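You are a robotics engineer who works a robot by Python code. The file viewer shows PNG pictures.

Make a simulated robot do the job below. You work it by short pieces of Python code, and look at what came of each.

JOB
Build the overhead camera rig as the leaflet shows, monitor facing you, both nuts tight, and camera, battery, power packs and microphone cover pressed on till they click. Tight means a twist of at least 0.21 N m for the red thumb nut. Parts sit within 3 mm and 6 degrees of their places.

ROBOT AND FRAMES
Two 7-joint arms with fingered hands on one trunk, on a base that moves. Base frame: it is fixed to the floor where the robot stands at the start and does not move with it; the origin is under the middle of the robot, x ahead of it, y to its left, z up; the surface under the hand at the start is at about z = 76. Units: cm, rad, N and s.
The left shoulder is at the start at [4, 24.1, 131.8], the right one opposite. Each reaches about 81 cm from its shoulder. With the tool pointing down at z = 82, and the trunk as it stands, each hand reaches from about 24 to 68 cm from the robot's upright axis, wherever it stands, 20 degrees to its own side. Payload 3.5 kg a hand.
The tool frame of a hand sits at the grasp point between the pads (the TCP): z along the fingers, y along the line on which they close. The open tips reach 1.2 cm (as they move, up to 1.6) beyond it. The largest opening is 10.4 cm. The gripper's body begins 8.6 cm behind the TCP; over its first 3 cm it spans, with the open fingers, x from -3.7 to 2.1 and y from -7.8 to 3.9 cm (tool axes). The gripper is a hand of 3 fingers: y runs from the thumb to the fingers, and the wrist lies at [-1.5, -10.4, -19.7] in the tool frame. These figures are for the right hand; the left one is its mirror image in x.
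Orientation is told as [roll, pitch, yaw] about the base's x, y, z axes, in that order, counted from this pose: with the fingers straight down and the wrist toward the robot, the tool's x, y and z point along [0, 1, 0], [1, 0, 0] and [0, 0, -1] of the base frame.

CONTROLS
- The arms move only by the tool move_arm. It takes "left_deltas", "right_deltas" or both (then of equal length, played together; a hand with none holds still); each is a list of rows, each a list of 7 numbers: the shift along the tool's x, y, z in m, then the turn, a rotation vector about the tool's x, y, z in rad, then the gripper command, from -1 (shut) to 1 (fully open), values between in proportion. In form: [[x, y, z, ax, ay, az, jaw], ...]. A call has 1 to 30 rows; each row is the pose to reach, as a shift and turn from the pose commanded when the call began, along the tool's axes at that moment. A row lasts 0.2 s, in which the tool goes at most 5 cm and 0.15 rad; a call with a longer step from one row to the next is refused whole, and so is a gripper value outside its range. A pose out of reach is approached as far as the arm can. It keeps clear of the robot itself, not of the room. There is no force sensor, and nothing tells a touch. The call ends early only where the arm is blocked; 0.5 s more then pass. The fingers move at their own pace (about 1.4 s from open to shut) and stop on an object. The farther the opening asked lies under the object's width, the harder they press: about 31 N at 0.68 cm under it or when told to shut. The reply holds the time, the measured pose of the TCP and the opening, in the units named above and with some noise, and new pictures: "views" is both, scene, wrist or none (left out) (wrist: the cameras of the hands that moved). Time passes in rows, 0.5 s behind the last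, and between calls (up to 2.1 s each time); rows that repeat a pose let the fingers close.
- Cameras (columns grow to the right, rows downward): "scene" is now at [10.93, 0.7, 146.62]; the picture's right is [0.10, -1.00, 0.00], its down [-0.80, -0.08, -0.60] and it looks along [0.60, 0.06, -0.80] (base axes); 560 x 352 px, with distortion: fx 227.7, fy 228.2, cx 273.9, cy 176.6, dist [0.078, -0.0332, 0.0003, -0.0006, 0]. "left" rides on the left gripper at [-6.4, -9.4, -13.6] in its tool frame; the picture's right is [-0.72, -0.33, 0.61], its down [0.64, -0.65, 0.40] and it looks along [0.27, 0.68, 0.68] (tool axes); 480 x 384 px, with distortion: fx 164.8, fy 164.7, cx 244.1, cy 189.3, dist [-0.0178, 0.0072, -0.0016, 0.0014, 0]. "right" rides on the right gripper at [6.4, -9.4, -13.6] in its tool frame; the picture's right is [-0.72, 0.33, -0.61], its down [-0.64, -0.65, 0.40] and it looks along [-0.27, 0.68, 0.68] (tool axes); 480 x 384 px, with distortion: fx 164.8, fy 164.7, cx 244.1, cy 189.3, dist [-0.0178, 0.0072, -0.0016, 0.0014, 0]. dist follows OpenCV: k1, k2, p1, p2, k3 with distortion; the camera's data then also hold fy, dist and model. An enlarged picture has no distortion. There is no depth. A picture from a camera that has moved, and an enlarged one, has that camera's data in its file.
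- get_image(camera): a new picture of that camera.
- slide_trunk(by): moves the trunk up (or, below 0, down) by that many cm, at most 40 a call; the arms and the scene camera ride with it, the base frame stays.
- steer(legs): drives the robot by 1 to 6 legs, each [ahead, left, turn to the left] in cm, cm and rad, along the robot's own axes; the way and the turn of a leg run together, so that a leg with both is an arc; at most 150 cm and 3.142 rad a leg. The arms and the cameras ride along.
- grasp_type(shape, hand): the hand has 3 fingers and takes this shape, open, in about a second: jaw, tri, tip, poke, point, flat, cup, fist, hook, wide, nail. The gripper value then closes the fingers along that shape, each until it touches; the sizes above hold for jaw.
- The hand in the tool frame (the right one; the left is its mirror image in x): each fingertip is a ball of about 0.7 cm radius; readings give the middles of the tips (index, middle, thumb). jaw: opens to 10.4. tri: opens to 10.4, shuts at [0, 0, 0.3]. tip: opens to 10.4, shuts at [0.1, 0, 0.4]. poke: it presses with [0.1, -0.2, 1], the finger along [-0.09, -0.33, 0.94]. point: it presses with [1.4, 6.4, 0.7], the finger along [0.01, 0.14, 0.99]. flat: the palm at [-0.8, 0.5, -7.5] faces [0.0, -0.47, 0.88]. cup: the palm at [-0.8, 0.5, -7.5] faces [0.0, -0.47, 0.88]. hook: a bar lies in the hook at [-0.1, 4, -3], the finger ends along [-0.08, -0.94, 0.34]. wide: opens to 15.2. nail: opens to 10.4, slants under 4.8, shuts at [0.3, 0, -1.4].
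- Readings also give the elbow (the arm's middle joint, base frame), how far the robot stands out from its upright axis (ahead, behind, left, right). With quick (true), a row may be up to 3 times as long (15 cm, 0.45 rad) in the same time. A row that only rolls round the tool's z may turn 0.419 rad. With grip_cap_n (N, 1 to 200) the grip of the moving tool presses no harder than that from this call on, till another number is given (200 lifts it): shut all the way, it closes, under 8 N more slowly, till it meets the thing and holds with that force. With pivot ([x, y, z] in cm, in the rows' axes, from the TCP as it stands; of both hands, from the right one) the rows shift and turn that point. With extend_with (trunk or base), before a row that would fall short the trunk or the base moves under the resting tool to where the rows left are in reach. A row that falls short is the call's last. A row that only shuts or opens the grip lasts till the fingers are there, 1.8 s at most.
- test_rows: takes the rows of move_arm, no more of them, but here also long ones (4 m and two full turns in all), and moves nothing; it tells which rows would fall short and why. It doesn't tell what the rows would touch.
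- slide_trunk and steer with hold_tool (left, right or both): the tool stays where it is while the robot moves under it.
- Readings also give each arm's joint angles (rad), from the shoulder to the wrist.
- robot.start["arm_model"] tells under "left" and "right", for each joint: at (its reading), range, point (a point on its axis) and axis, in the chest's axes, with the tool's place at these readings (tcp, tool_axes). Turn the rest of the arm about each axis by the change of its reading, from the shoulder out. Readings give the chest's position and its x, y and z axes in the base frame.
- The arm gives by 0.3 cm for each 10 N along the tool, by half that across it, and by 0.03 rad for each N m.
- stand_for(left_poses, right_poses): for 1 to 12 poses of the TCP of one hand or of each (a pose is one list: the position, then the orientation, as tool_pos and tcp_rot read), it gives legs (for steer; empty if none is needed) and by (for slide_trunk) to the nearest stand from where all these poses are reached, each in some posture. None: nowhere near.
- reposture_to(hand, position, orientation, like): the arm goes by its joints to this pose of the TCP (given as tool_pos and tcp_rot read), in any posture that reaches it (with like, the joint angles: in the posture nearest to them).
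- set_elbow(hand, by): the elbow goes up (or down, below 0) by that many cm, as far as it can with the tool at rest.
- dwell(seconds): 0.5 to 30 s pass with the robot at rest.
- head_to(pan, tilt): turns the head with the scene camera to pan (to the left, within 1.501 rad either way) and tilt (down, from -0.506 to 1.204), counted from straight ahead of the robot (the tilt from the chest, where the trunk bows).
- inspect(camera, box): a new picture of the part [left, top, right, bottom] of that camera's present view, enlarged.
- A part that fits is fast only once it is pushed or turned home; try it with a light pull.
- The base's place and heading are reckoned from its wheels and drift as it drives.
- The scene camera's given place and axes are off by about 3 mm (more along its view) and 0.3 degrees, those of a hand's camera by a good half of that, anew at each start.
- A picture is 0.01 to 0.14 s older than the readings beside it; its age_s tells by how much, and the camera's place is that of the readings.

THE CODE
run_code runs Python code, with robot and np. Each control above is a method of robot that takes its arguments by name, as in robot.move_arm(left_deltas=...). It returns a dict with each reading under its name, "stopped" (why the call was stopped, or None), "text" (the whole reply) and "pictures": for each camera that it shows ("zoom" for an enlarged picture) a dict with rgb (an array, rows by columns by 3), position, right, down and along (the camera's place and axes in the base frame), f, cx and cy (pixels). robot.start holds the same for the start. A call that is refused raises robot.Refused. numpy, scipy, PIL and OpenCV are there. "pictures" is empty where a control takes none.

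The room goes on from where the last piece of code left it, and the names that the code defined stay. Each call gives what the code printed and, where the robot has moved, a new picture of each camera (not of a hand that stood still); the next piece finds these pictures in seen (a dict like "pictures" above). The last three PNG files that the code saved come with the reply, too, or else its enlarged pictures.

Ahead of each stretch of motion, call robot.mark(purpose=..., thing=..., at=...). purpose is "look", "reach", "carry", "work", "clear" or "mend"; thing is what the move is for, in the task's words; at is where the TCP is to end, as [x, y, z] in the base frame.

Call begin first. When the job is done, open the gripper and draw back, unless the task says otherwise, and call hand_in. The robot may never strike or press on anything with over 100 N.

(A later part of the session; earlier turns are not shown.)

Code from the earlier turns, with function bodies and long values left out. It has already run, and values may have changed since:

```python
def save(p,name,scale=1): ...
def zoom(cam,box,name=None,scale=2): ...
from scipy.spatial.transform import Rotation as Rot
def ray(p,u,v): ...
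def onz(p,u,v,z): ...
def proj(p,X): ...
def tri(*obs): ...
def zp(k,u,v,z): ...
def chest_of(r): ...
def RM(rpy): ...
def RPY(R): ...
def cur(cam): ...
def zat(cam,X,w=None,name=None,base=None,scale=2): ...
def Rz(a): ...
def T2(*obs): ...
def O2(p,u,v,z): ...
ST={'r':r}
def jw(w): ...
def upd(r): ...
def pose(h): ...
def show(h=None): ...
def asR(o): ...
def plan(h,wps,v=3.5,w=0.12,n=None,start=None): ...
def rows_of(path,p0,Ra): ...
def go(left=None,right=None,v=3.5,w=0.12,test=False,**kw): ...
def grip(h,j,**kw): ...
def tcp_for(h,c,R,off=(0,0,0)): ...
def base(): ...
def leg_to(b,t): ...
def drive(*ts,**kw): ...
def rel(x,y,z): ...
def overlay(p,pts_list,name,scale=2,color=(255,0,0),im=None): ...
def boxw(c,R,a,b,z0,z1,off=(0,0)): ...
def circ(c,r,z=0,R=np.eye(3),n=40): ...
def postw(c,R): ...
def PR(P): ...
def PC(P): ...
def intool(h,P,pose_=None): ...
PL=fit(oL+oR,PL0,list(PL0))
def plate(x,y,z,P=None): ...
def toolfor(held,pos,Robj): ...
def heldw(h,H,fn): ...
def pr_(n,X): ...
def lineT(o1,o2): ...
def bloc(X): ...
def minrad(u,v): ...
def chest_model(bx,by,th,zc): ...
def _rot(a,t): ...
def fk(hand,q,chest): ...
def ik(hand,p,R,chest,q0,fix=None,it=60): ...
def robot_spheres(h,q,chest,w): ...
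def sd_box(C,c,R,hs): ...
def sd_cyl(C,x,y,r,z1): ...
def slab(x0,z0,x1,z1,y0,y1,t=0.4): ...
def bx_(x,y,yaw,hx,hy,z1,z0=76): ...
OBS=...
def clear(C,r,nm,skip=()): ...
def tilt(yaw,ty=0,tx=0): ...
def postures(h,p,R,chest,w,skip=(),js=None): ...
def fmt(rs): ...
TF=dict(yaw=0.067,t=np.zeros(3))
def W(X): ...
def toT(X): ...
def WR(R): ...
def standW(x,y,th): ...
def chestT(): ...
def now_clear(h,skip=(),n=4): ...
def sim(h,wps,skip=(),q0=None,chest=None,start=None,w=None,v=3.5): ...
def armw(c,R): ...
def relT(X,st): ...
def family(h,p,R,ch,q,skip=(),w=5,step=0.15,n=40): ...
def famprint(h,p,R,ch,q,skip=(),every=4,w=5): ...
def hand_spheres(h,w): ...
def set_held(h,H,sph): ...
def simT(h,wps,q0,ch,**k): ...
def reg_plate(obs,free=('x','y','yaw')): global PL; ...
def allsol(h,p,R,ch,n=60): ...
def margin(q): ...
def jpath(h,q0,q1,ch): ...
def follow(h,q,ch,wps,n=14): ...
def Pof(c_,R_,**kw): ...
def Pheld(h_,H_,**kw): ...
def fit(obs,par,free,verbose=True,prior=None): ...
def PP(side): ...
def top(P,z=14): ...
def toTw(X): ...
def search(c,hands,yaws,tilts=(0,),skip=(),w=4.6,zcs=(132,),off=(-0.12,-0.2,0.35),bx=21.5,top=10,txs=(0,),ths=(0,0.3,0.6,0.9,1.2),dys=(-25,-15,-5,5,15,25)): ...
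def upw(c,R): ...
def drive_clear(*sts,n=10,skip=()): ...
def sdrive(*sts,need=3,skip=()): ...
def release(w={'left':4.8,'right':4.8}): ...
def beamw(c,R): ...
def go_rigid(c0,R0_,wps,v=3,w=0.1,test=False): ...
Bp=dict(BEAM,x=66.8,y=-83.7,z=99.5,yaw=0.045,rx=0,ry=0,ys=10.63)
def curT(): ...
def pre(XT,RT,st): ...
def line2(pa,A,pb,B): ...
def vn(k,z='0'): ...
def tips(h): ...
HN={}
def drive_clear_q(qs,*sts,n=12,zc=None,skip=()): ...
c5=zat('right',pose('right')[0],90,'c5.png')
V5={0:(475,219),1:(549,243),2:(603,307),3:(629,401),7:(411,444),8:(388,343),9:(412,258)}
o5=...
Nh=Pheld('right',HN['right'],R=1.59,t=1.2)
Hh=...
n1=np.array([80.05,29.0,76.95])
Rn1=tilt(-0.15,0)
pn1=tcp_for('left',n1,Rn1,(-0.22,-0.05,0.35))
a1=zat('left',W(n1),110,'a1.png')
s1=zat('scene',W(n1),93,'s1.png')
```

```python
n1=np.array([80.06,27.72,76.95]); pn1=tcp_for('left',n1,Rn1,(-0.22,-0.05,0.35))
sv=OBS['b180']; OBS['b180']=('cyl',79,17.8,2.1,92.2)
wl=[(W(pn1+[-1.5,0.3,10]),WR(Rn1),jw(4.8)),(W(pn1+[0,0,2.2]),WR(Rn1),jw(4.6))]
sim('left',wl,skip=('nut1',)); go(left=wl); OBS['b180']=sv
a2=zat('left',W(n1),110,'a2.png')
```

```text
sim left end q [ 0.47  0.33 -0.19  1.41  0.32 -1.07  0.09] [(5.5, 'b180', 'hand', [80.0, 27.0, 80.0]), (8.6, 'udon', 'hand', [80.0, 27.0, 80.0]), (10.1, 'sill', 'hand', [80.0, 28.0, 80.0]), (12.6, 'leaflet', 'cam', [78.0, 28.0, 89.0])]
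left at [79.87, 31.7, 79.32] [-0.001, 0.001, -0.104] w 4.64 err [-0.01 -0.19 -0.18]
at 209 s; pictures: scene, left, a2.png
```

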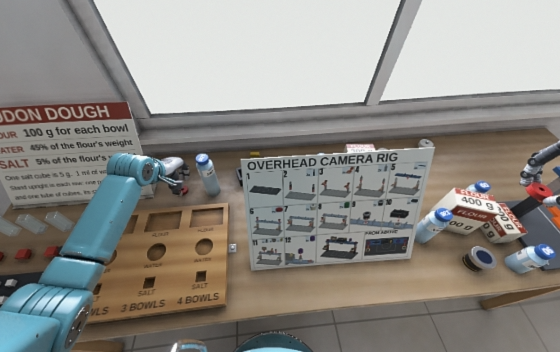

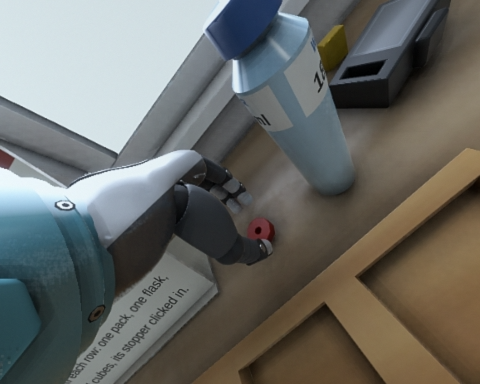

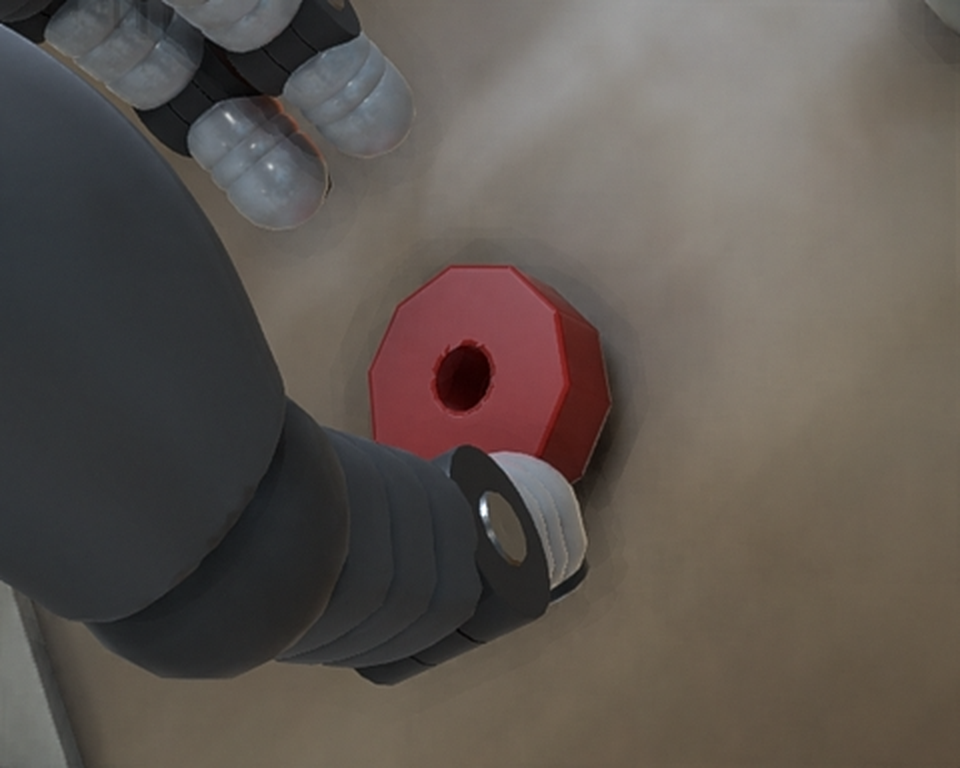

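```python
A1=[(494,294),(527,294),(551,313),(561,346),(549,379),(520,400),(489,401),(465,381),(456,350),(468,317)]
A2={0:(448,266),1:(511,266),2:(557,310),3:(568,384),4:(541,455),8:(368,373),9:(398,307)}
X0=O2(a2,463,376,77.3); d=O2(a2,*A2[0],77.3)-X0
oa=[(a1,vn(-k),*v) for k,v in enumerate(A1)]+[(a1,'0,0,0',507,345)]
ob=[(a2,vn(-k),*v) for k,v in A2.items()]+[(a2,'0,0,0',463,376),(a2,vn(-2,'-t'),598,333),(a2,vn(-3,'-t'),612,402),(a2,vn(-4,'-t'),585,474)]
N1=dict(x=X0[0],y=X0[1],z=77.3,yaw=np.arctan2(d[1],d[0]),R=1.59,t=1.2)
N1=fit(oa+ob,N1,['x','y','z','yaw','R','t']); print(toT(PC(N1)))
N1=fit(ob,dict(N1,R=1.59),['x','y','z','yaw','t']); print(toT(PC(N1)), 'vertex dirs rel. to tool y', ((N1['yaw']-RPY(pose('left')[1])[2])%(np.pi/5)))
```

```text
x=79.811(0.036) y=32.128(0.017) z=77.329(0.063) yaw=-0.414(0.004) R=1.599(0.008) t=1.064(0.036) | rms 0.036 max 0.09@8
[80.023 27.737 77.329]
x=79.885(0.08) y=32.134(0.044) z=77.294(0.124) yaw=-0.435(0.007) t=1.135(0.045) | rms 0.016 max 0.03@4
[80.096 27.739 77.294] vertex dirs rel. to tool y 0.29691081832803323
at 209 s; pictures: none, as the robot has not moved
```

```python
n1=np.array([80.06,27.74,76.94]); pn1=tcp_for('left',n1,Rn1,(-0.22,0.0,0.35))
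go(left=[(W(pn1),WR(Rn1),jw(4.3))],v=1.0)
grip('left',-1,grip_cap_n=14)
a3=zat('left',pose('left')[0],90,'a3.png')
```

```text
left at [79.7, 32.02, 77.45] [-0.001, -0.001, -0.104] w 4.32 err [-0.13  0.11  0.16]
left grip 2.54 [79.7, 32.03, 77.45] [-0.001, -0.001, -0.104] [[-0.63, 1.93, 0.49], [1.09, 2.02, 0.45], [-0.05, -1.95, 0.26]]
at 211 s; pictures: scene, left, a3.png
```

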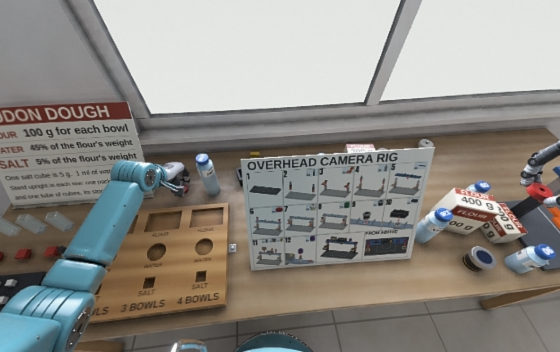

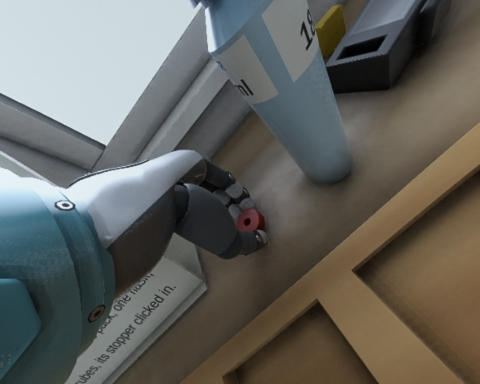

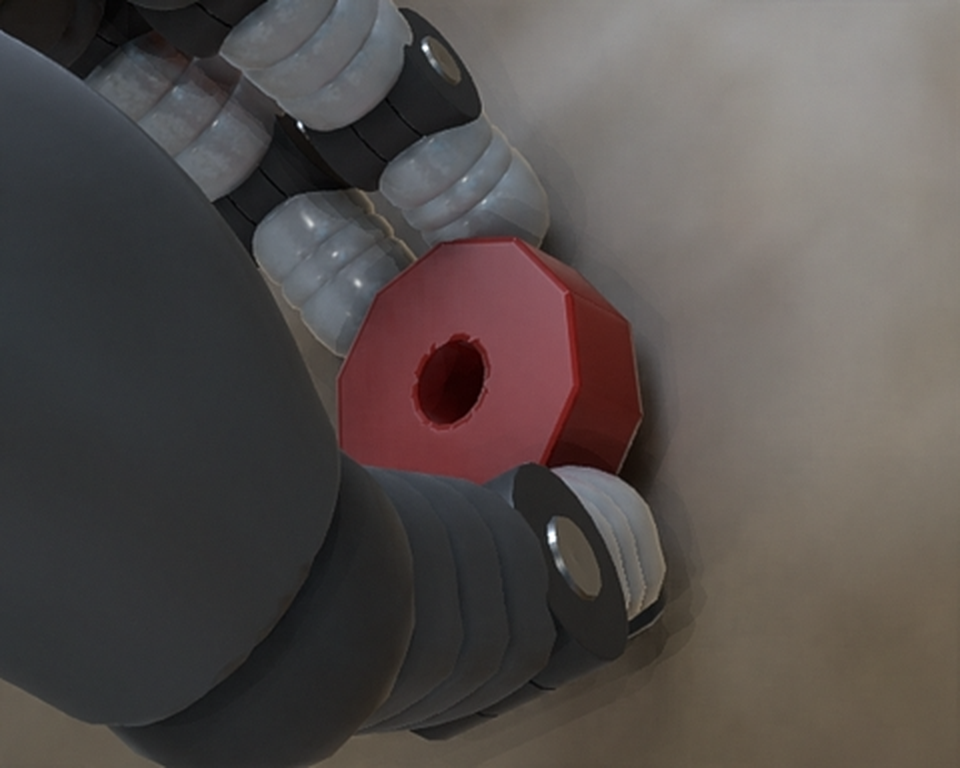

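```python
def yawrange(h,c,st,zc,q0=(0.1,0.4,-0.3,1.8,0.2,-1.2,0.6),mm=0.12):
    ch=chest_model(*st,zc); out={}
    qs=ik(h,np.array(c,float),RM([0,0,0]),ch,np.array(q0))
    if qs is None: return None
    for sg in(1,-1):
        q=qs; last=(0,qs)
        for y in np.arange(0.1,3.5,0.1)*sg:
            q2=ik(h,np.array(c,float),RM([0,0,y]),ch,q)
            if q2 is None or margin(q2)<mm: break
            q=q2; last=(round(y,1),q)
        out[sg]=last
    return out
for bx in (14,18,21):
  for zc in (136,142,148,154):
    o_=yawrange('right',[61.7,-105.9,96.6],(bx,-87.4,0),zc)
    print(bx,zc,o_ and [(v[0],v[1].round(2).tolist()) for v in o_.values()])
```

```text
14 136 [(np.float64(2.7), [1.16, 0.11, -0.98, 0.39, 1.32, -1.86, -2.47]), (np.float64(-1.2), [0.44, -0.11, -0.37, 1.5, -0.62, -1.87, 1.38])]
14 142 [(np.float64(2.1), [0.98, 0.23, -0.88, 0.48, 1.44, -1.54, -2.05]), (np.float64(-1.7), [0.6, -0.27, -0.14, 0.95, -0.75, -1.8, 1.89])]
14 148 [(np.float64(1.7), [0.86, 0.24, -0.86, 0.43, 1.53, -1.24, -1.86]), (np.float64(-1.7), [0.71, -0.28, -0.06, 0.52, -0.76, -1.55, 2.09])]
14 154 [(np.float64(1.2), [0.7, 0.28, -0.88, 0.52, 1.6, -0.83, -1.53]), (np.float64(-1.3), [0.64, -0.24, -0.14, 0.4, -0.82, -1.21, 1.92])]
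18 136 [(np.float64(2.6), [0.96, 0.36, -0.93, 0.98, 1.43, -1.86, -2.09]), (np.float64(-1.1), [0.29, -0.07, -0.41, 1.73, -0.64, -1.88, 1.28])]
18 142 [(np.float64(3.2), [1.06, 0.05, -1.25, 0.41, 1.28, -1.82, -2.85]), (np.float64(-1.6), [0.38, -0.27, -0.19, 1.28, -0.82, -1.83, 1.73])]
18 148 [(np.float64(2.2), [0.93, 0.17, -1.04, 0.32, 1.54, -1.45, -2.25]), (np.float64(-1.5), [0.36, -0.28, -0.13, 1.07, -0.84, -1.6, 1.77])]
18 154 [(np.float64(1.6), [0.74, 0.28, -1.02, 0.48, 1.71, -1.04, -1.86]), (np.float64(-1.4), [0.42, -0.27, -0.08, 0.76, -0.89, -1.35, 1.86])]
21 136 [(np.float64(2.7), [0.91, 0.43, -0.96, 1.17, 1.46, -1.88, -2.06]), (np.float64(-1.0), [0.18, -0.03, -0.44, 1.89, -0.63, -1.87, 1.2])]
21 142 [(np.float64(3.4), [1.0, 0.23, -1.32, 0.86, 1.3, -1.88, -2.76]), (np.float64(-1.6), [0.27, -0.28, -0.2, 1.42, -0.87, -1.85, 1.69])]
21 148 [(np.float64(2.8), [0.96, 0.07, -1.25, 0.28, 1.46, -1.62, -2.65]), (np.float64(-1.4), [0.2, -0.27, -0.17, 1.29, -0.87, -1.58, 1.64])]
21 154 [(np.float64(2.0), [0.82, 0.17, -1.15, 0.26, 1.75, -1.24, -2.23]), (np.float64(-1.3), [0.22, -0.28, -0.09, 1.04, -0.93, -1.33, 1.7])]
at 211 s; pictures: none, as the robot has not moved
```

```python
robot.mark(purpose='carry',thing='red thumb nuts',at=plate(0,18.5,21).round(1).tolist())
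pl0,Rl0=pose('left'); hd=base()[2]
wl=[(pl0+[-0.2,0,4],None,None),(rel(47,26,92),RM([0,0,hd+0.1]),None)]
sim('left',wl,skip=('nut1',)); go(left=wl); OBS.pop('nut1')
r=upd(robot.slide_trunk(by=18.5)); show()
drive_clear((19,-87.4,0))
```

```text
sim left end q [ 0.31  0.36 -0.14  2.14  0.2  -1.65  0.39] [(4.2, 'b180', 'hand', [77.0, 27.0, 87.0]), (8.4, 'udon', 'hand', [80.0, 28.0, 78.0]), (10.7, 'sill', 'hand', [80.0, 28.0, 78.0]), (10.8, 'leaflet', 'cam', [74.0, 27.0, 90.0])]
left at [69.99, 29.69, 92.08] [-0.002, -0.002, 0.048] w 2.39 err [ 0.06 -0.14  0.08]
left [69.94, 29.83, 110.42] [-0.002, 0.002, 0.045] w 2.42 q [0.309, 0.319, -0.147, 2.011, 0.185, -1.618, 0.346] el [36.87, 38.69, 115.38]
right [55.01, -40.22, 124.37] [0.003, 0.0, 0.095] w 2.34 q [-0.124, 1.047, 0.623, 2.126, 1.234, -1.553, 0.087] el [21.71, -44.6, 128.39]
t 215.7 base [21.54, 6.55, -0.057] chest [22.27, 6.36, 142.31] out [52.8, 24.0, 39.4, 57.8]
drive clear (6.6, 'leaflet', 'hand', 'left') max base x 20.5
at 216 s; pictures: scene, right, left
```

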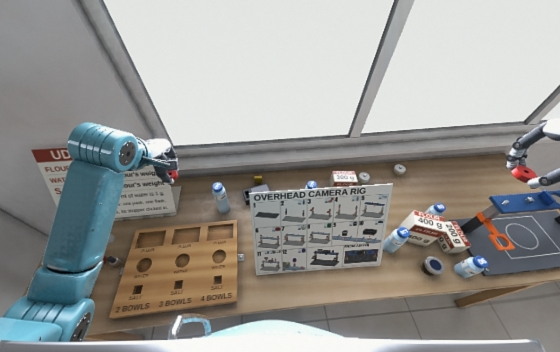

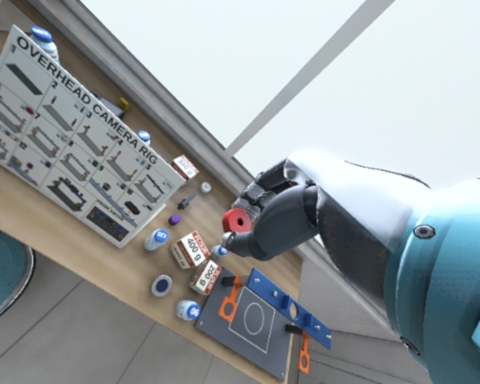

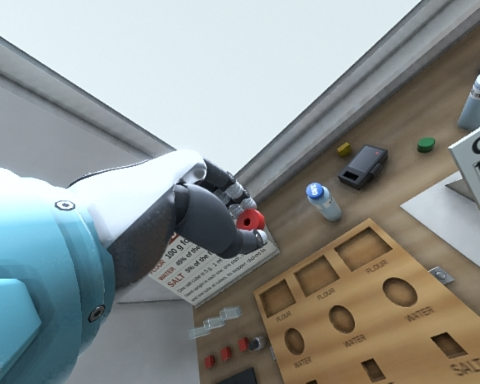

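```python
print(ST['r']['right_fingertips'],ST['r']['left_fingertips'])
c6=zat('right',pose('right')[0],90,'c6.png'); a4=zat('left',pose('left')[0],90,'a4.png')
```

```text
[[0.54, 1.86, 0.38], [-1.02, 1.85, 0.39], [-0.06, -2.18, 0.3]] [[-0.6, 1.85, 0.35], [1.08, 2.05, 0.31], [-0.05, -1.95, 0.26]]
at 216 s; pictures: c6.png, a4.png
```

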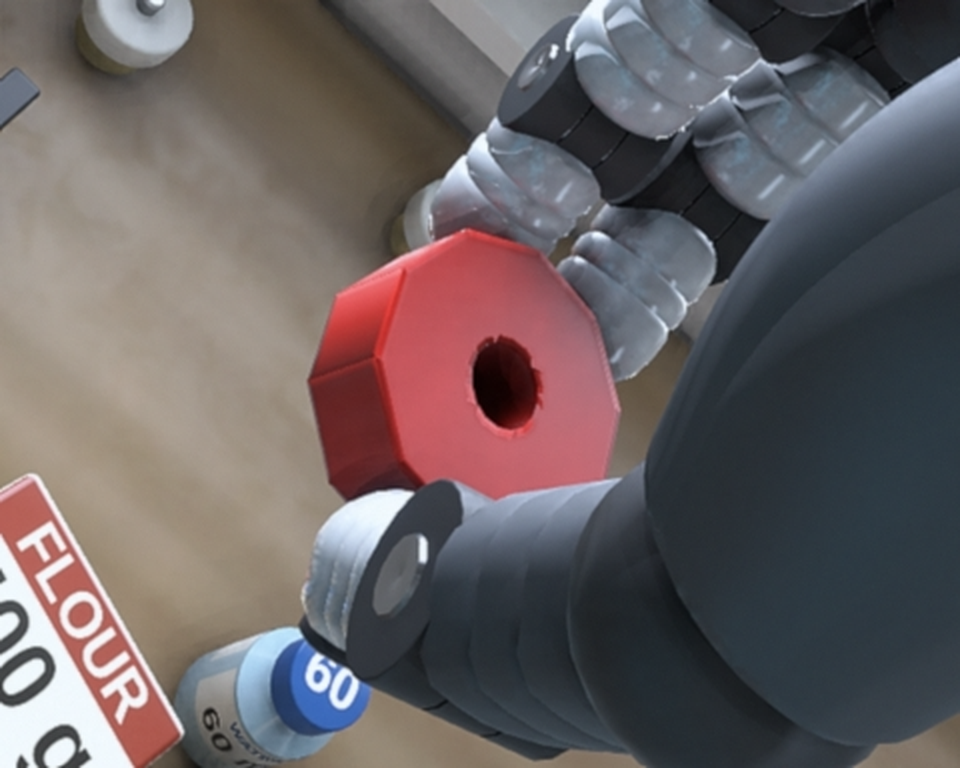

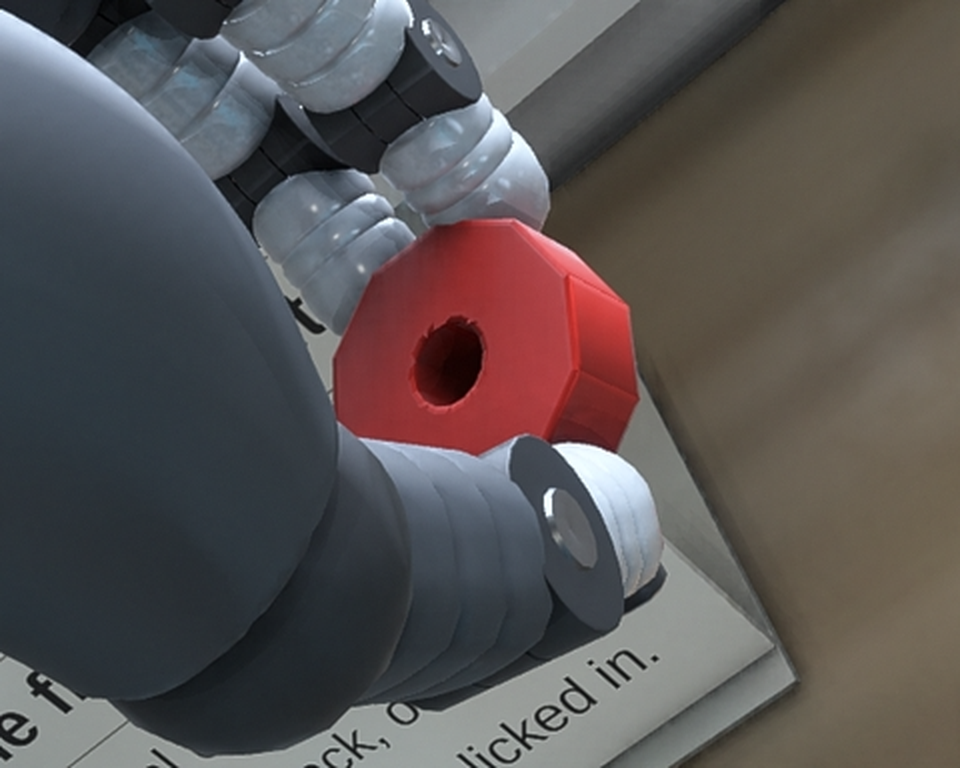

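```python
V6={0:(466,229),1:(538,250),2:(594,314),3:(621,410),7:(401,455),8:(378,357),9:(402,270)}
o6=[(c6,vn(-k),*v) for k,v in V6.items()]+[(c6,vn(-8,'-t'),308,381),(c6,vn(-7,'-t'),330,482),(c6,vn(-9,'-t'),336,296),(c6,'0,0,0',506,385)]
N_=fit(o6,Pheld('right',HN['right'],R=1.59,t=1.17),['x','y','z','yaw','rx','ry']); HN['right']=intool('right',N_); print(HN['right'][1][:,2].round(3))
A4={0:(437,225),1:(514,218),2:(569,276),3:(577,370),8:(332,362),9:(369,279)}
o4=[(a4,vn(-k),*v) for k,v in A4.items()]+[(a4,'0,0,0',448,363),(a4,vn(-2,'-t'),630,306),(a4,vn(-3,'-t'),639,399)]
p_=pose('left'); N_=dict(x=p_[0][0],y=p_[0][1],z=p_[0][2],yaw=RPY(p_[1])[2]-0.33,R=1.59,t=1.17)
for fr in (['x','y','z','yaw'],['x','y','z','yaw','rx','ry']):
    N_=fit(o4,N_,fr); HN['left']=intool('left',N_); print(HN['left'][1][:,2].round(3))
sdrive((19,-87.4,0))
b1=zat('left',plate(0,12,12),200,'b1.png'); s1=zat('scene',plate(-3,0,8),220,'s1.png')
```

```text
x=55.219(0.081) y=-40.411(0.041) z=124.417(0.112) yaw=0.895(0.009) rx=0.076(0.015) ry=-0.006(0.016) | rms 0.017 max 0.03@2
right in tool: origin [-0.21  0.19 -0.05] rot vs upright [ 0.041 -0.061  0.799]
[-0.072 -0.013 -0.997]
x=70.343(0.077) y=30.056(0.053) z=110.455(0.112) yaw=-0.300(0.008) | rms 0.018 max 0.03@1
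left in tool: origin [ 0.21  0.41 -0.04] rot vs upright [ 0.003 -0.001 -0.345]
[-0.002 -0.002 -1.   ]
x=70.360(0.093) y=30.068(0.063) z=110.428(0.137) yaw=-0.299(0.01) rx=0.005(0.019) ry=-0.004(0.02) | rms 0.019 max 0.03@1
left in tool: origin [ 0.22  0.43 -0.01] rot vs upright [ 0.009 -0.004 -0.344]
[-0.007 -0.006 -1.   ]
drive clear (6.6, 'leaflet', 'hand', 'left') max base x 20.5
left [70.34, -55.61, 110.42] [-0.002, 0.001, 0.155] w 2.46 q [0.311, 0.319, -0.147, 2.011, 0.185, -1.62, 0.346] el [36.45, -50.39, 115.33]
right [62.88, -126.75, 124.5] [0.001, -0.005, 0.204] w 2.34 q [-0.124, 1.047, 0.625, 2.126, 1.236, -1.553, 0.089] el [30.16, -134.8, 128.22]
t 220.8 base [25.07, -84.08, 0.048] chest [25.4, -84.02, 142.35] out [52.8, 24.0, 39.4, 57.9]
at 221 s; pictures: scene, right, left, b1.png, s1.png
```

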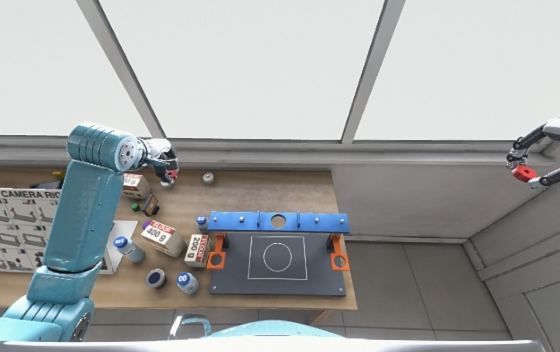

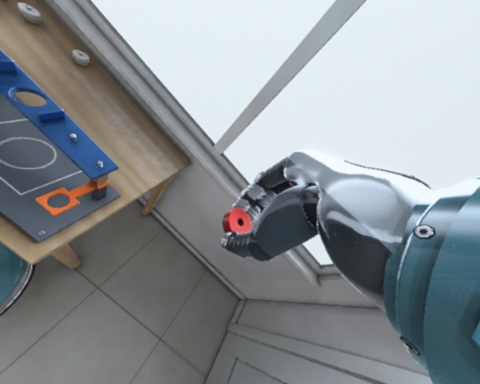

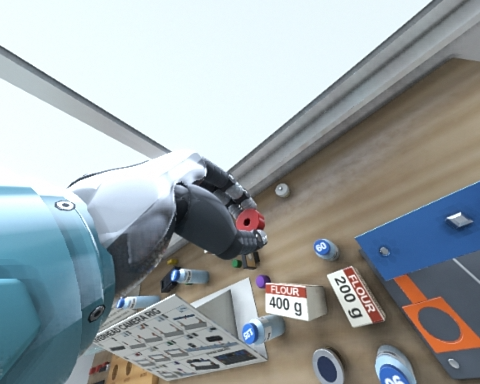

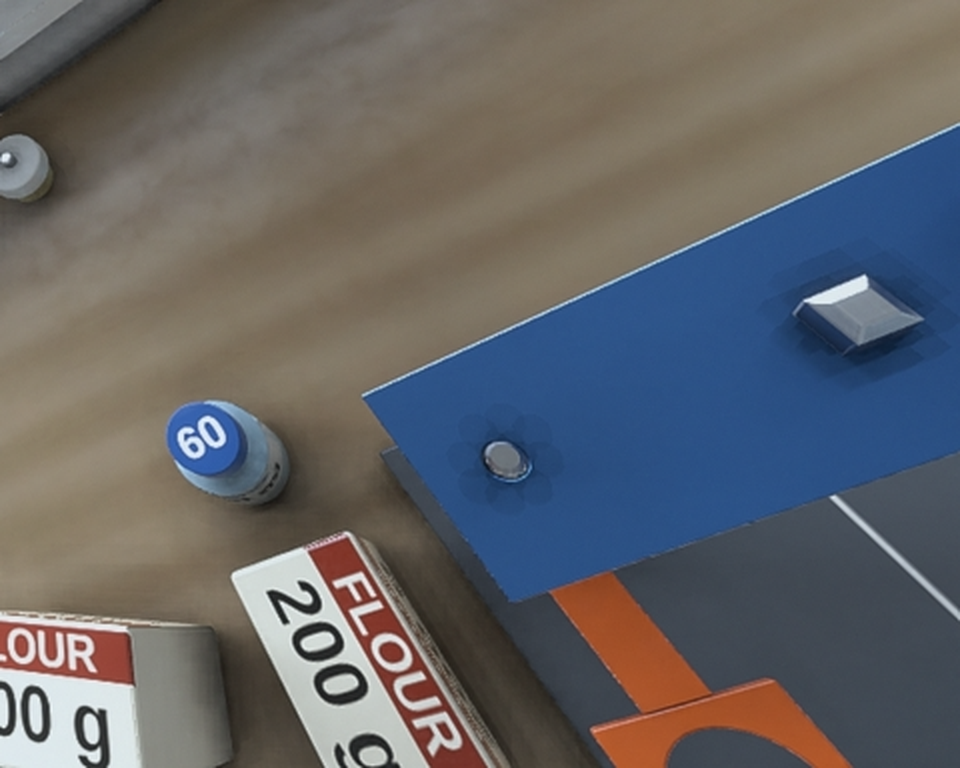

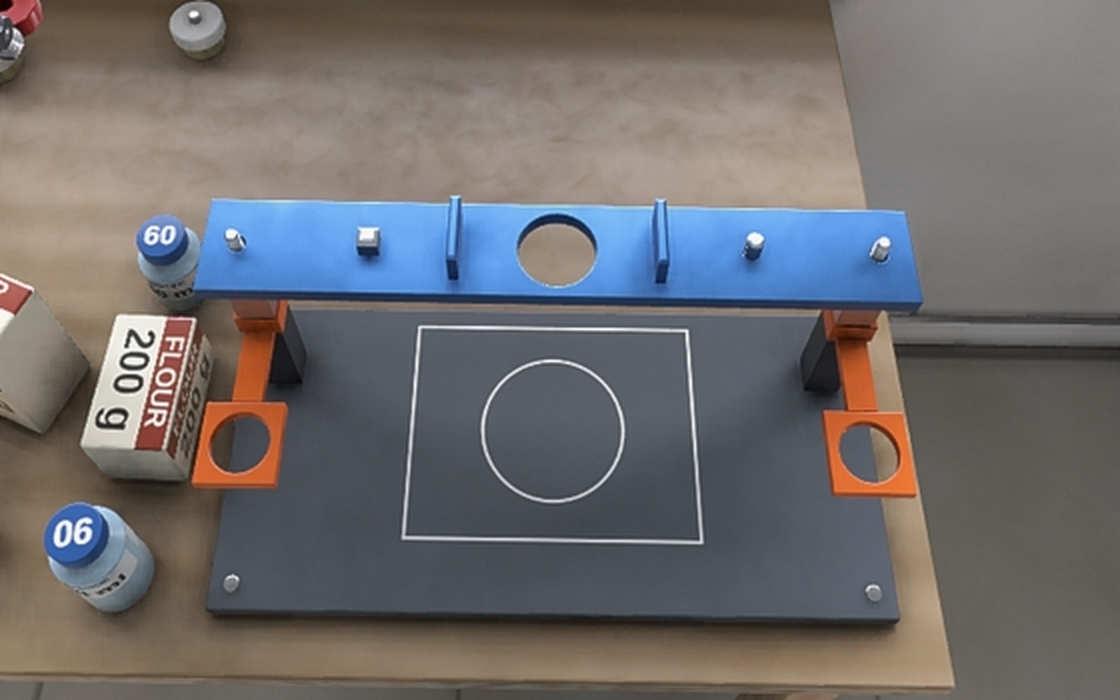

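```python
b2=zat('right',plate(0,-12,14),160,'b2.png')
print(O2(b1,503,459,96.8),O2(b1,508,463,95.5),O2(b1,362,396,95.5),O2(b1,509,603,95.5), plate(0,18.5,0))
```

```text
[ 65.512 -64.994  96.8  ] [ 65.551 -65.109  95.5  ] [ 68.423 -63.032  95.5  ] [ 62.704 -63.137  95.5  ] [ 65.977 -65.252  77.2  ]
at 221 s; pictures: b2.png
```

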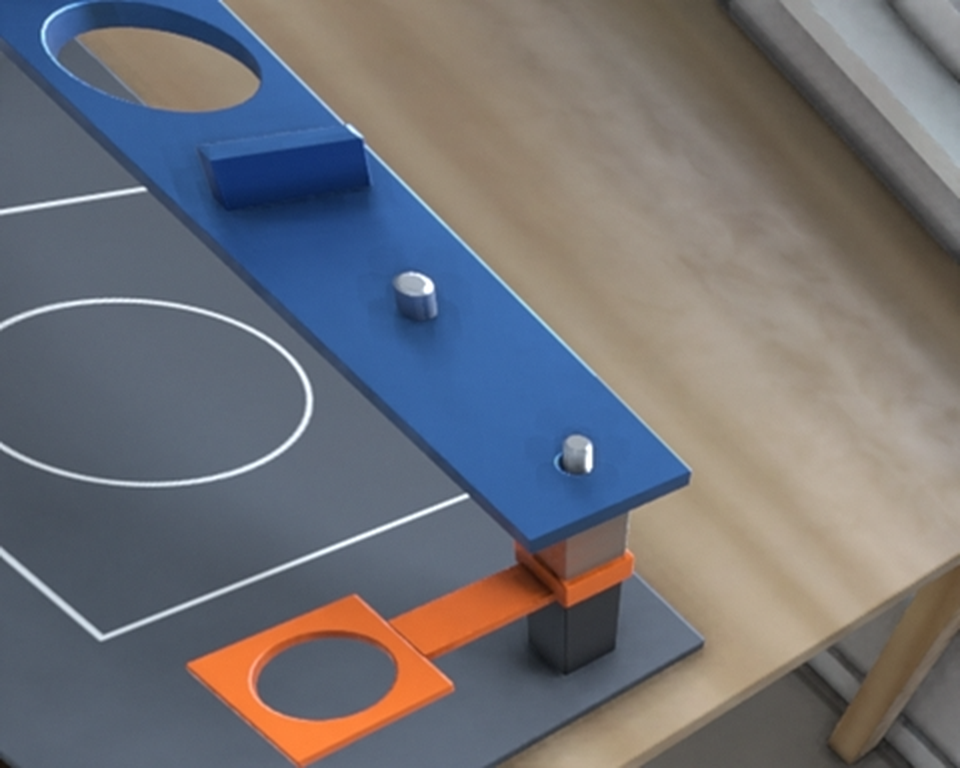

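```python
ob=[(b1,'bw,Lb,0',362,396),(b1,'-bw,Lb,0',509,603),(b1,'0,D,0',508,463),(b1,['bw,5,0','bw,20,0'],958,123),(b2,'bw,-Lb,0',690,472),(b2,'-bw,-Lb,0',531,543),(b2,'0,-D,0',574,463),(b2,['bw,-5,0','bw,-20,0'],218,0)]
B3=fit(ob,dict(Bp,z=95.5,yaw=0.045),['x','y','z','yaw']); B3=fit(ob,dict(Bp,z=95.5,yaw=0.045),['x','y','yaw'])
print('studs',O2(b1,503,459,96.8),O2(b2,578,442,96.8), 'sq',O2(b2,102,638,77.2),plate(PL['xf'],-PL['w'],0))
SL_=O2(b1,503,459,96.8); SR_=O2(b2,578,442,96.8)
def reg_studs(SL_,SR_):
    global PL
    d=SL_-SR_; c=(SL_+SR_)/2; PL=dict(PL,x=c[0],y=c[1],yaw=np.arctan2(-d[0],d[1])); TF['yaw']=PL['yaw']; TF['t']=np.r_[(PC(PL)-Rz(PL['yaw'])@np.array([61.7,-87.4,0]))[:2],0]; print('D',np.linalg.norm(d)/2,'yaw',PL['yaw'],c)
reg_studs(SL_,SR_)
def nutpose(h,c,yawtool):
    """TCP pose that puts the held nut's top centre at c, axis upright, tool yaw about yawtool"""
    o,Ro=HN[h]; a=Ro[:,2]; R=RM([0,0,yawtool]); ax=R@a
    v=np.cross(ax,[0,0,1.]); R=Rot.from_rotvec(v/np.linalg.norm(v)*np.arcsin(np.linalg.norm(v))).as_matrix()@R if np.linalg.norm(v)>1e-6 else R
    return np.array(c,float)-R@o,R
Y0={'left':1.1+PL['yaw'],'right':2.0+PL['yaw']}
pl,Rl=nutpose('left',[*SL_[:2],100.2],Y0['left']); pr,Rr=nutpose('right',[*SR_[:2],100.2],Y0['right'])
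wl=[(pl,Rl,None)]; wr=[(pr,Rr,None)]
ql=sim('left',wl); qr=sim('right',wr); go(left=wl,right=wr,test=True)
```

```text
x=66.160(0.012) y=-83.536(0.015) z=94.971(0.044) yaw=0.026(0.001) | rms 0.090 max 0.20@3
x=66.060(0.009) y=-83.640(0.012) yaw=0.023(0.001) | rms 0.127 max 0.22@5
studs [ 65.512 -64.994  96.8  ] [  66.645 -102.1     96.8  ] sq [ 55.175 -93.546  77.2  ] [ 56.154 -93.755  77.2  ]
D 18.561994138261362 yaw 0.030510095044343193 [ 66.079 -83.547  96.8  ]
sim left end q [ 0.18 -0.15 -0.38  1.7  -0.73 -1.77  1.28] [(2.1, 'postL', 'hand', [62.0, -69.0, 100.0]), (3.5, 'beam', 'hand', [62.0, -69.0, 100.0]), (5.1, 'walls', 'hand', [62.0, -69.0, 100.0]), (10.8, 'armL', 'hand', [62.0, -69.0, 100.0])]
sim right end q [ 0.56  0.55 -0.59  1.4   1.36 -1.57 -1.6 ] [(2.0, 'postR', 'hand', [62.0, -106.0, 100.0]), (3.4, 'beam', 'hand', [62.0, -106.0, 100.0]), (5.6, 'walls', 'hand', [62.0, -106.0, 100.0]), (10.7, 'armR', 'hand', [62.0, -106.0, 100.0])]
18 rows: every row is in reach
left fingertips at the last pose, as now bent (base frame): [[66.8, -64.0, 99.8], [65.3, -63.2, 99.9], [64.7, -67.2, 100.0]]
right fingertips at the last pose, as now bent (base frame): [[65.3, -100.9, 99.6], [66.9, -100.3, 99.8], [67.6, -104.3, 99.8]]
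at 221 s; pictures: scene
```

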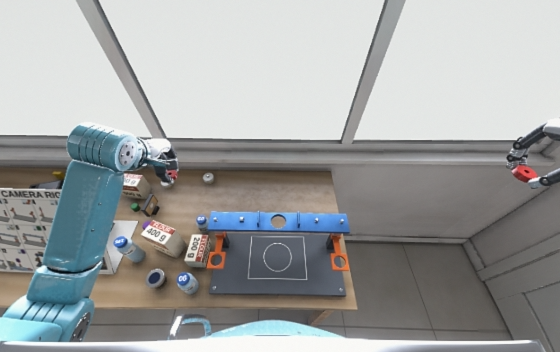

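```python
go(left=wl,right=wr); show()
b1=zat('left',[*SL_[:2],97.5],130,'b1.png'); b2=zat('right',[*SR_[:2],97.5],130,'b2.png')
```

```text
left at [65.54, -65.39, 100.17] [-0.006, 0.003, 1.129] w 2.45 err [ 0.01  0.09 -0.02]
right at [66.69, -102.38, 100.1] [-0.072, 0.012, 2.031] w 2.4 err [ 0.14 -0.02 -0.04]
left [65.54, -65.39, 100.17] [-0.006, 0.003, 1.129] w 2.45 q [0.251, -0.019, -0.524, 1.696, -0.572, -1.868, 1.414] el [35.3, -61.24, 113.71]
right [66.69, -102.38, 100.1] [-0.072, 0.012, 2.031] w 2.4 q [0.565, 0.545, -0.586, 1.384, 1.353, -1.573, -1.611] el [45.37, -121.32, 120.78]
t 224.8 base [25.07, -84.1, 0.048] chest [25.39, -84.0, 142.39] out [50.3, 24.0, 30.1, 45.8]
at 225 s; pictures: scene, right, left, b1.png, b2.png
```

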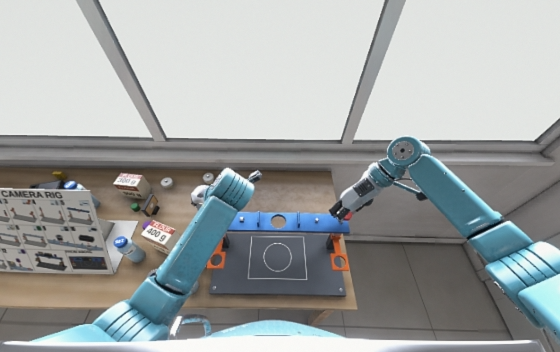

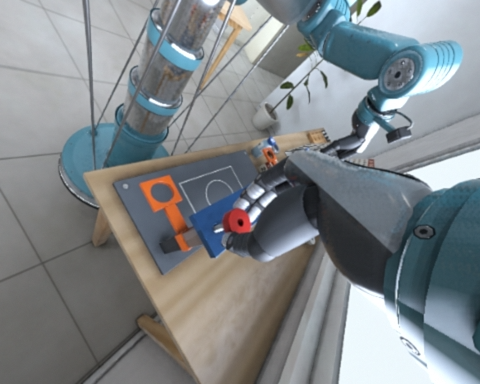

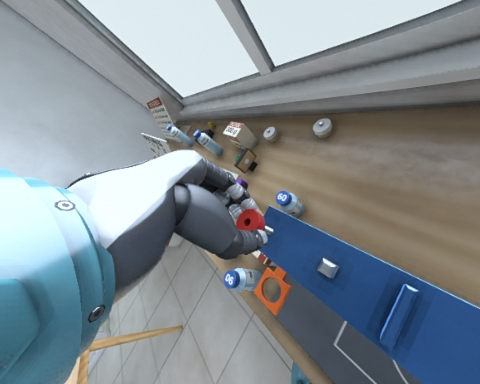

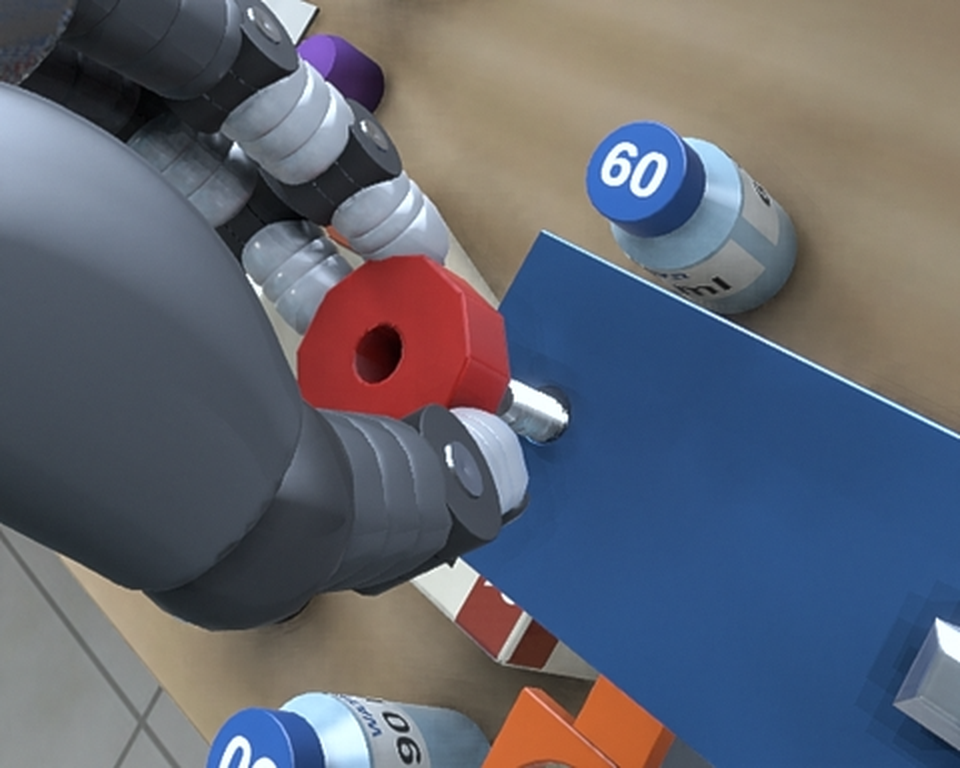

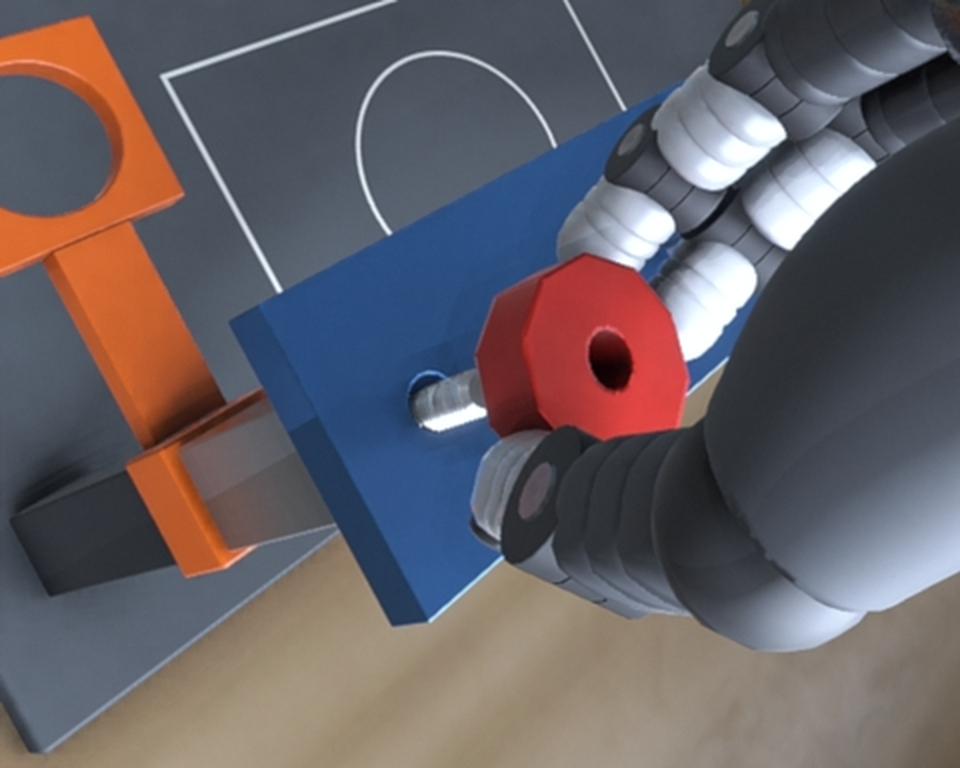

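```python
b3=zat('left',[*SL_[:2],98],80,'b3.png'); b4=zat('right',[*SR_[:2],98],80,'b4.png')
```

```text
at 225 s; pictures: b3.png, b4.png
```

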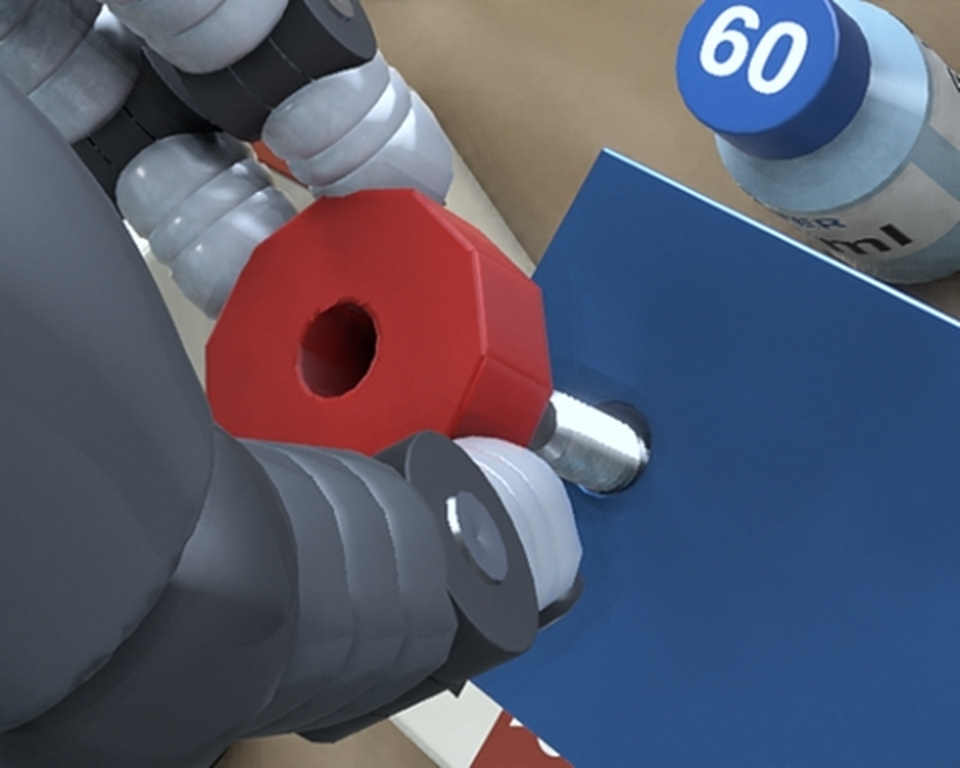

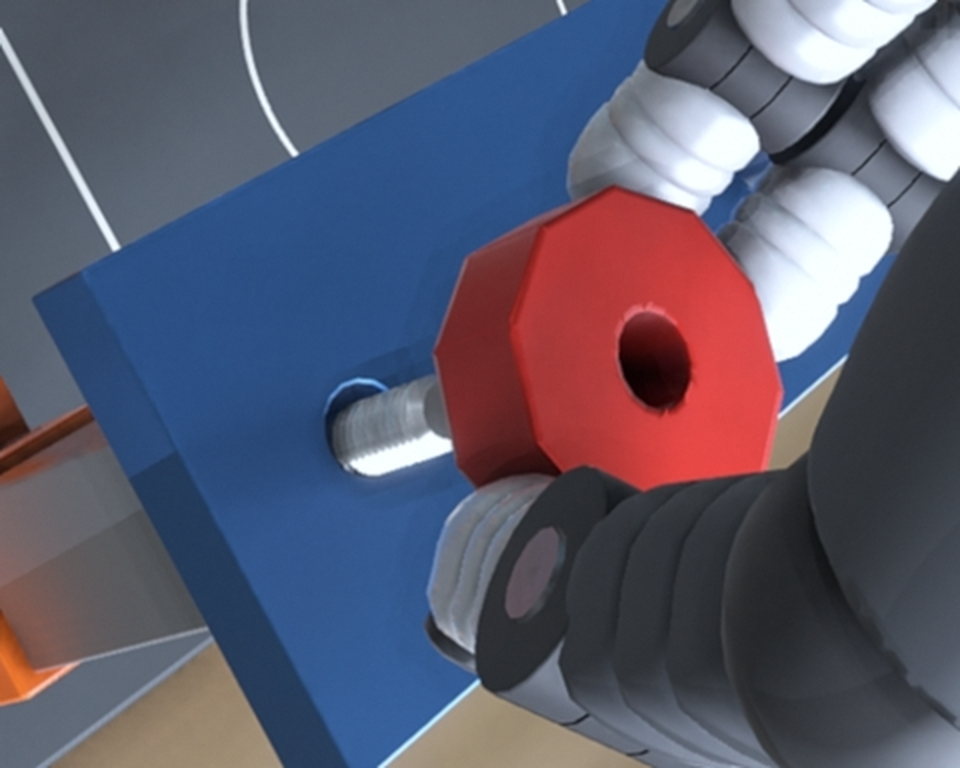

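```python
obl=[(b3,'bw,Lb,0',604,149),(b3,['bw,5,0','bw,20,0'],959,326),(b1,['bw,5,0','bw,20,0'],959,438),(b1,['-bw,5,0','-bw,20,0'],462,560),(b1,['-bw,5,0','-bw,20,0'],716,767),(b3,['-bw,5,0','-bw,20,0'],470,681),(b3,['-bw,Lb,0','bw,Lb,0'],531,277),(b3,'0,D,0',612,448)]
BL=fit(obl,dict(B3,yaw=PL['yaw']),['x','y','z','yaw'])
obr=[(b4,'-bw,-Lb,0',81,271),(b4,'-bw,-Lb,-t',32,299),(b2,'bw,-Lb,0',427,622),(b2,'bw,-Lb,-t',392,627),(b4,['-bw,-5,0','-bw,-20,0'],600,0),(b4,['bw,-5,0','bw,-20,0'],846,356),(b4,['bw,-5,0','bw,-20,0'],383,767),(b4,'0,-D,0',362,427)]
BR=fit(obr,dict(B3,yaw=PL['yaw']),['x','y','z','yaw'])
for nm_,p_,B_,base_,tip_ in(('L',b3,BL,(611,455),(533,413)),('R',b4,BR,(366,437),(447,408))):
    for z in (B_['z'],95.45): print(nm_,round(z,2),O2(p_,*base_,z).round(2),O2(p_,*tip_,z+1.35).round(2))
VL={0:(330,194),1:(414,188),2:(472,251),3:(484,356),8:(205,347),9:(254,253)}
o_=[(b3,vn(-k),*v) for k,v in VL.items()]+[(b3,'0,0,0',337,349),(b3,vn(-2,'-t'),541,289),(b3,vn(-3,'-t'),553,391)]
NL=fit(o_,Pheld('left',HN['left'],R=1.59,t=1.17),['x','y','z','yaw']); intool('left',NL)
VR={0:(612,185),1:(695,212),2:(755,285),3:(783,395),7:(537,444),8:(512,322),9:(543,229)}
o_=[(b4,vn(-k),*v) for k,v in VR.items()]+[(b4,vn(-8,'-t'),434,352),(b4,vn(-7,'-t'),458,464),(b4,vn(-9,'-t'),466,258),(b4,'0,0,0',655,359)]
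NR=fit(o_,Pheld('right',HN['right'],R=1.59,t=1.17),['x','y','z','yaw']); intool('right',NR)
print(ST['r']['left_fingertips'],ST['r']['right_fingertips'])
```

```text
x=66.020(0.069) y=-83.483(0.063) z=95.370(0.086) yaw=0.032(0.004) | rms 0.023 max 0.07@7
x=66.243(0.05) y=-83.410(0.04) z=95.544(0.068) yaw=0.029(0.003) | rms 0.025 max 0.06@7
L 95.37 [ 65.39 -65.1   95.37] [ 65.42 -64.91  96.72]
L 95.45 [ 65.4  -65.15  95.45] [ 65.43 -64.96  96.8 ]
R 95.54 [  66.84 -101.85   95.54] [  66.85 -101.75   96.89]
R 95.45 [  66.86 -101.79   95.45] [  66.87 -101.68   96.8 ]
x=65.214(0.014) y=-65.076(0.093) z=100.074(0.113) yaw=0.774(0.008) | rms 0.019 max 0.04@4
left in tool: origin [0.43 0.15 0.09] rot vs upright [ 0.009 -0.004 -0.355]
x=67.020(0.017) y=-101.873(0.08) z=100.140(0.093) yaw=2.813(0.007) | rms 0.020 max 0.05@3
right in tool: origin [-0.52  0.31 -0.01] rot vs upright [ 0.042 -0.06   0.78 ]
[[-0.6, 1.85, 0.35], [1.15, 1.86, 0.32], [-0.05, -1.95, 0.26]] [[0.54, 1.86, 0.38], [-1.12, 1.82, 0.33], [0.0, -2.06, 0.33]]
at 225 s; pictures: none, as the robot has not moved
```

```python
print(b1['position'],b3['position'],b2['position'],b4['position'])
CMD={'left':(pl,Rl),'right':(pr,Rr)}
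pl0,Rl0=pose('left'); pr0,Rr0=pose('right')
dl=np.array([0.20,0.06,0]); dr=np.array([-0.17,0.09,0])
go(left=[(pl0+dl+[0,0,-1.4],None,None),(pl0+dl+[0,0,-2.6],None,None)],right=[(pr0+dr+[0,0,-1.4],None,None),(pr0+dr+[0,0,-2.6],None,None)],v=0.6)
b3=zat('left',[*SL_[:2],97],80,'b3.png'); b4=zat('right',[*SR_[:2],97],80,'b4.png')
```

```text
[ 67.2  -76.73 113.86] [ 67.2  -76.73 113.86] [  64.36 -113.74  113.27] [  64.36 -113.74  113.27]
left at [65.81, -65.27, 98.05] [-0.008, 0.0, 1.13] w 2.42 err [0.07 0.06 0.48]
right at [66.55, -102.18, 98.02] [-0.078, 0.009, 2.028] w 2.47 err [0.03 0.11 0.52]
at 226 s; pictures: scene, right, left, b3.png, b4.png
```

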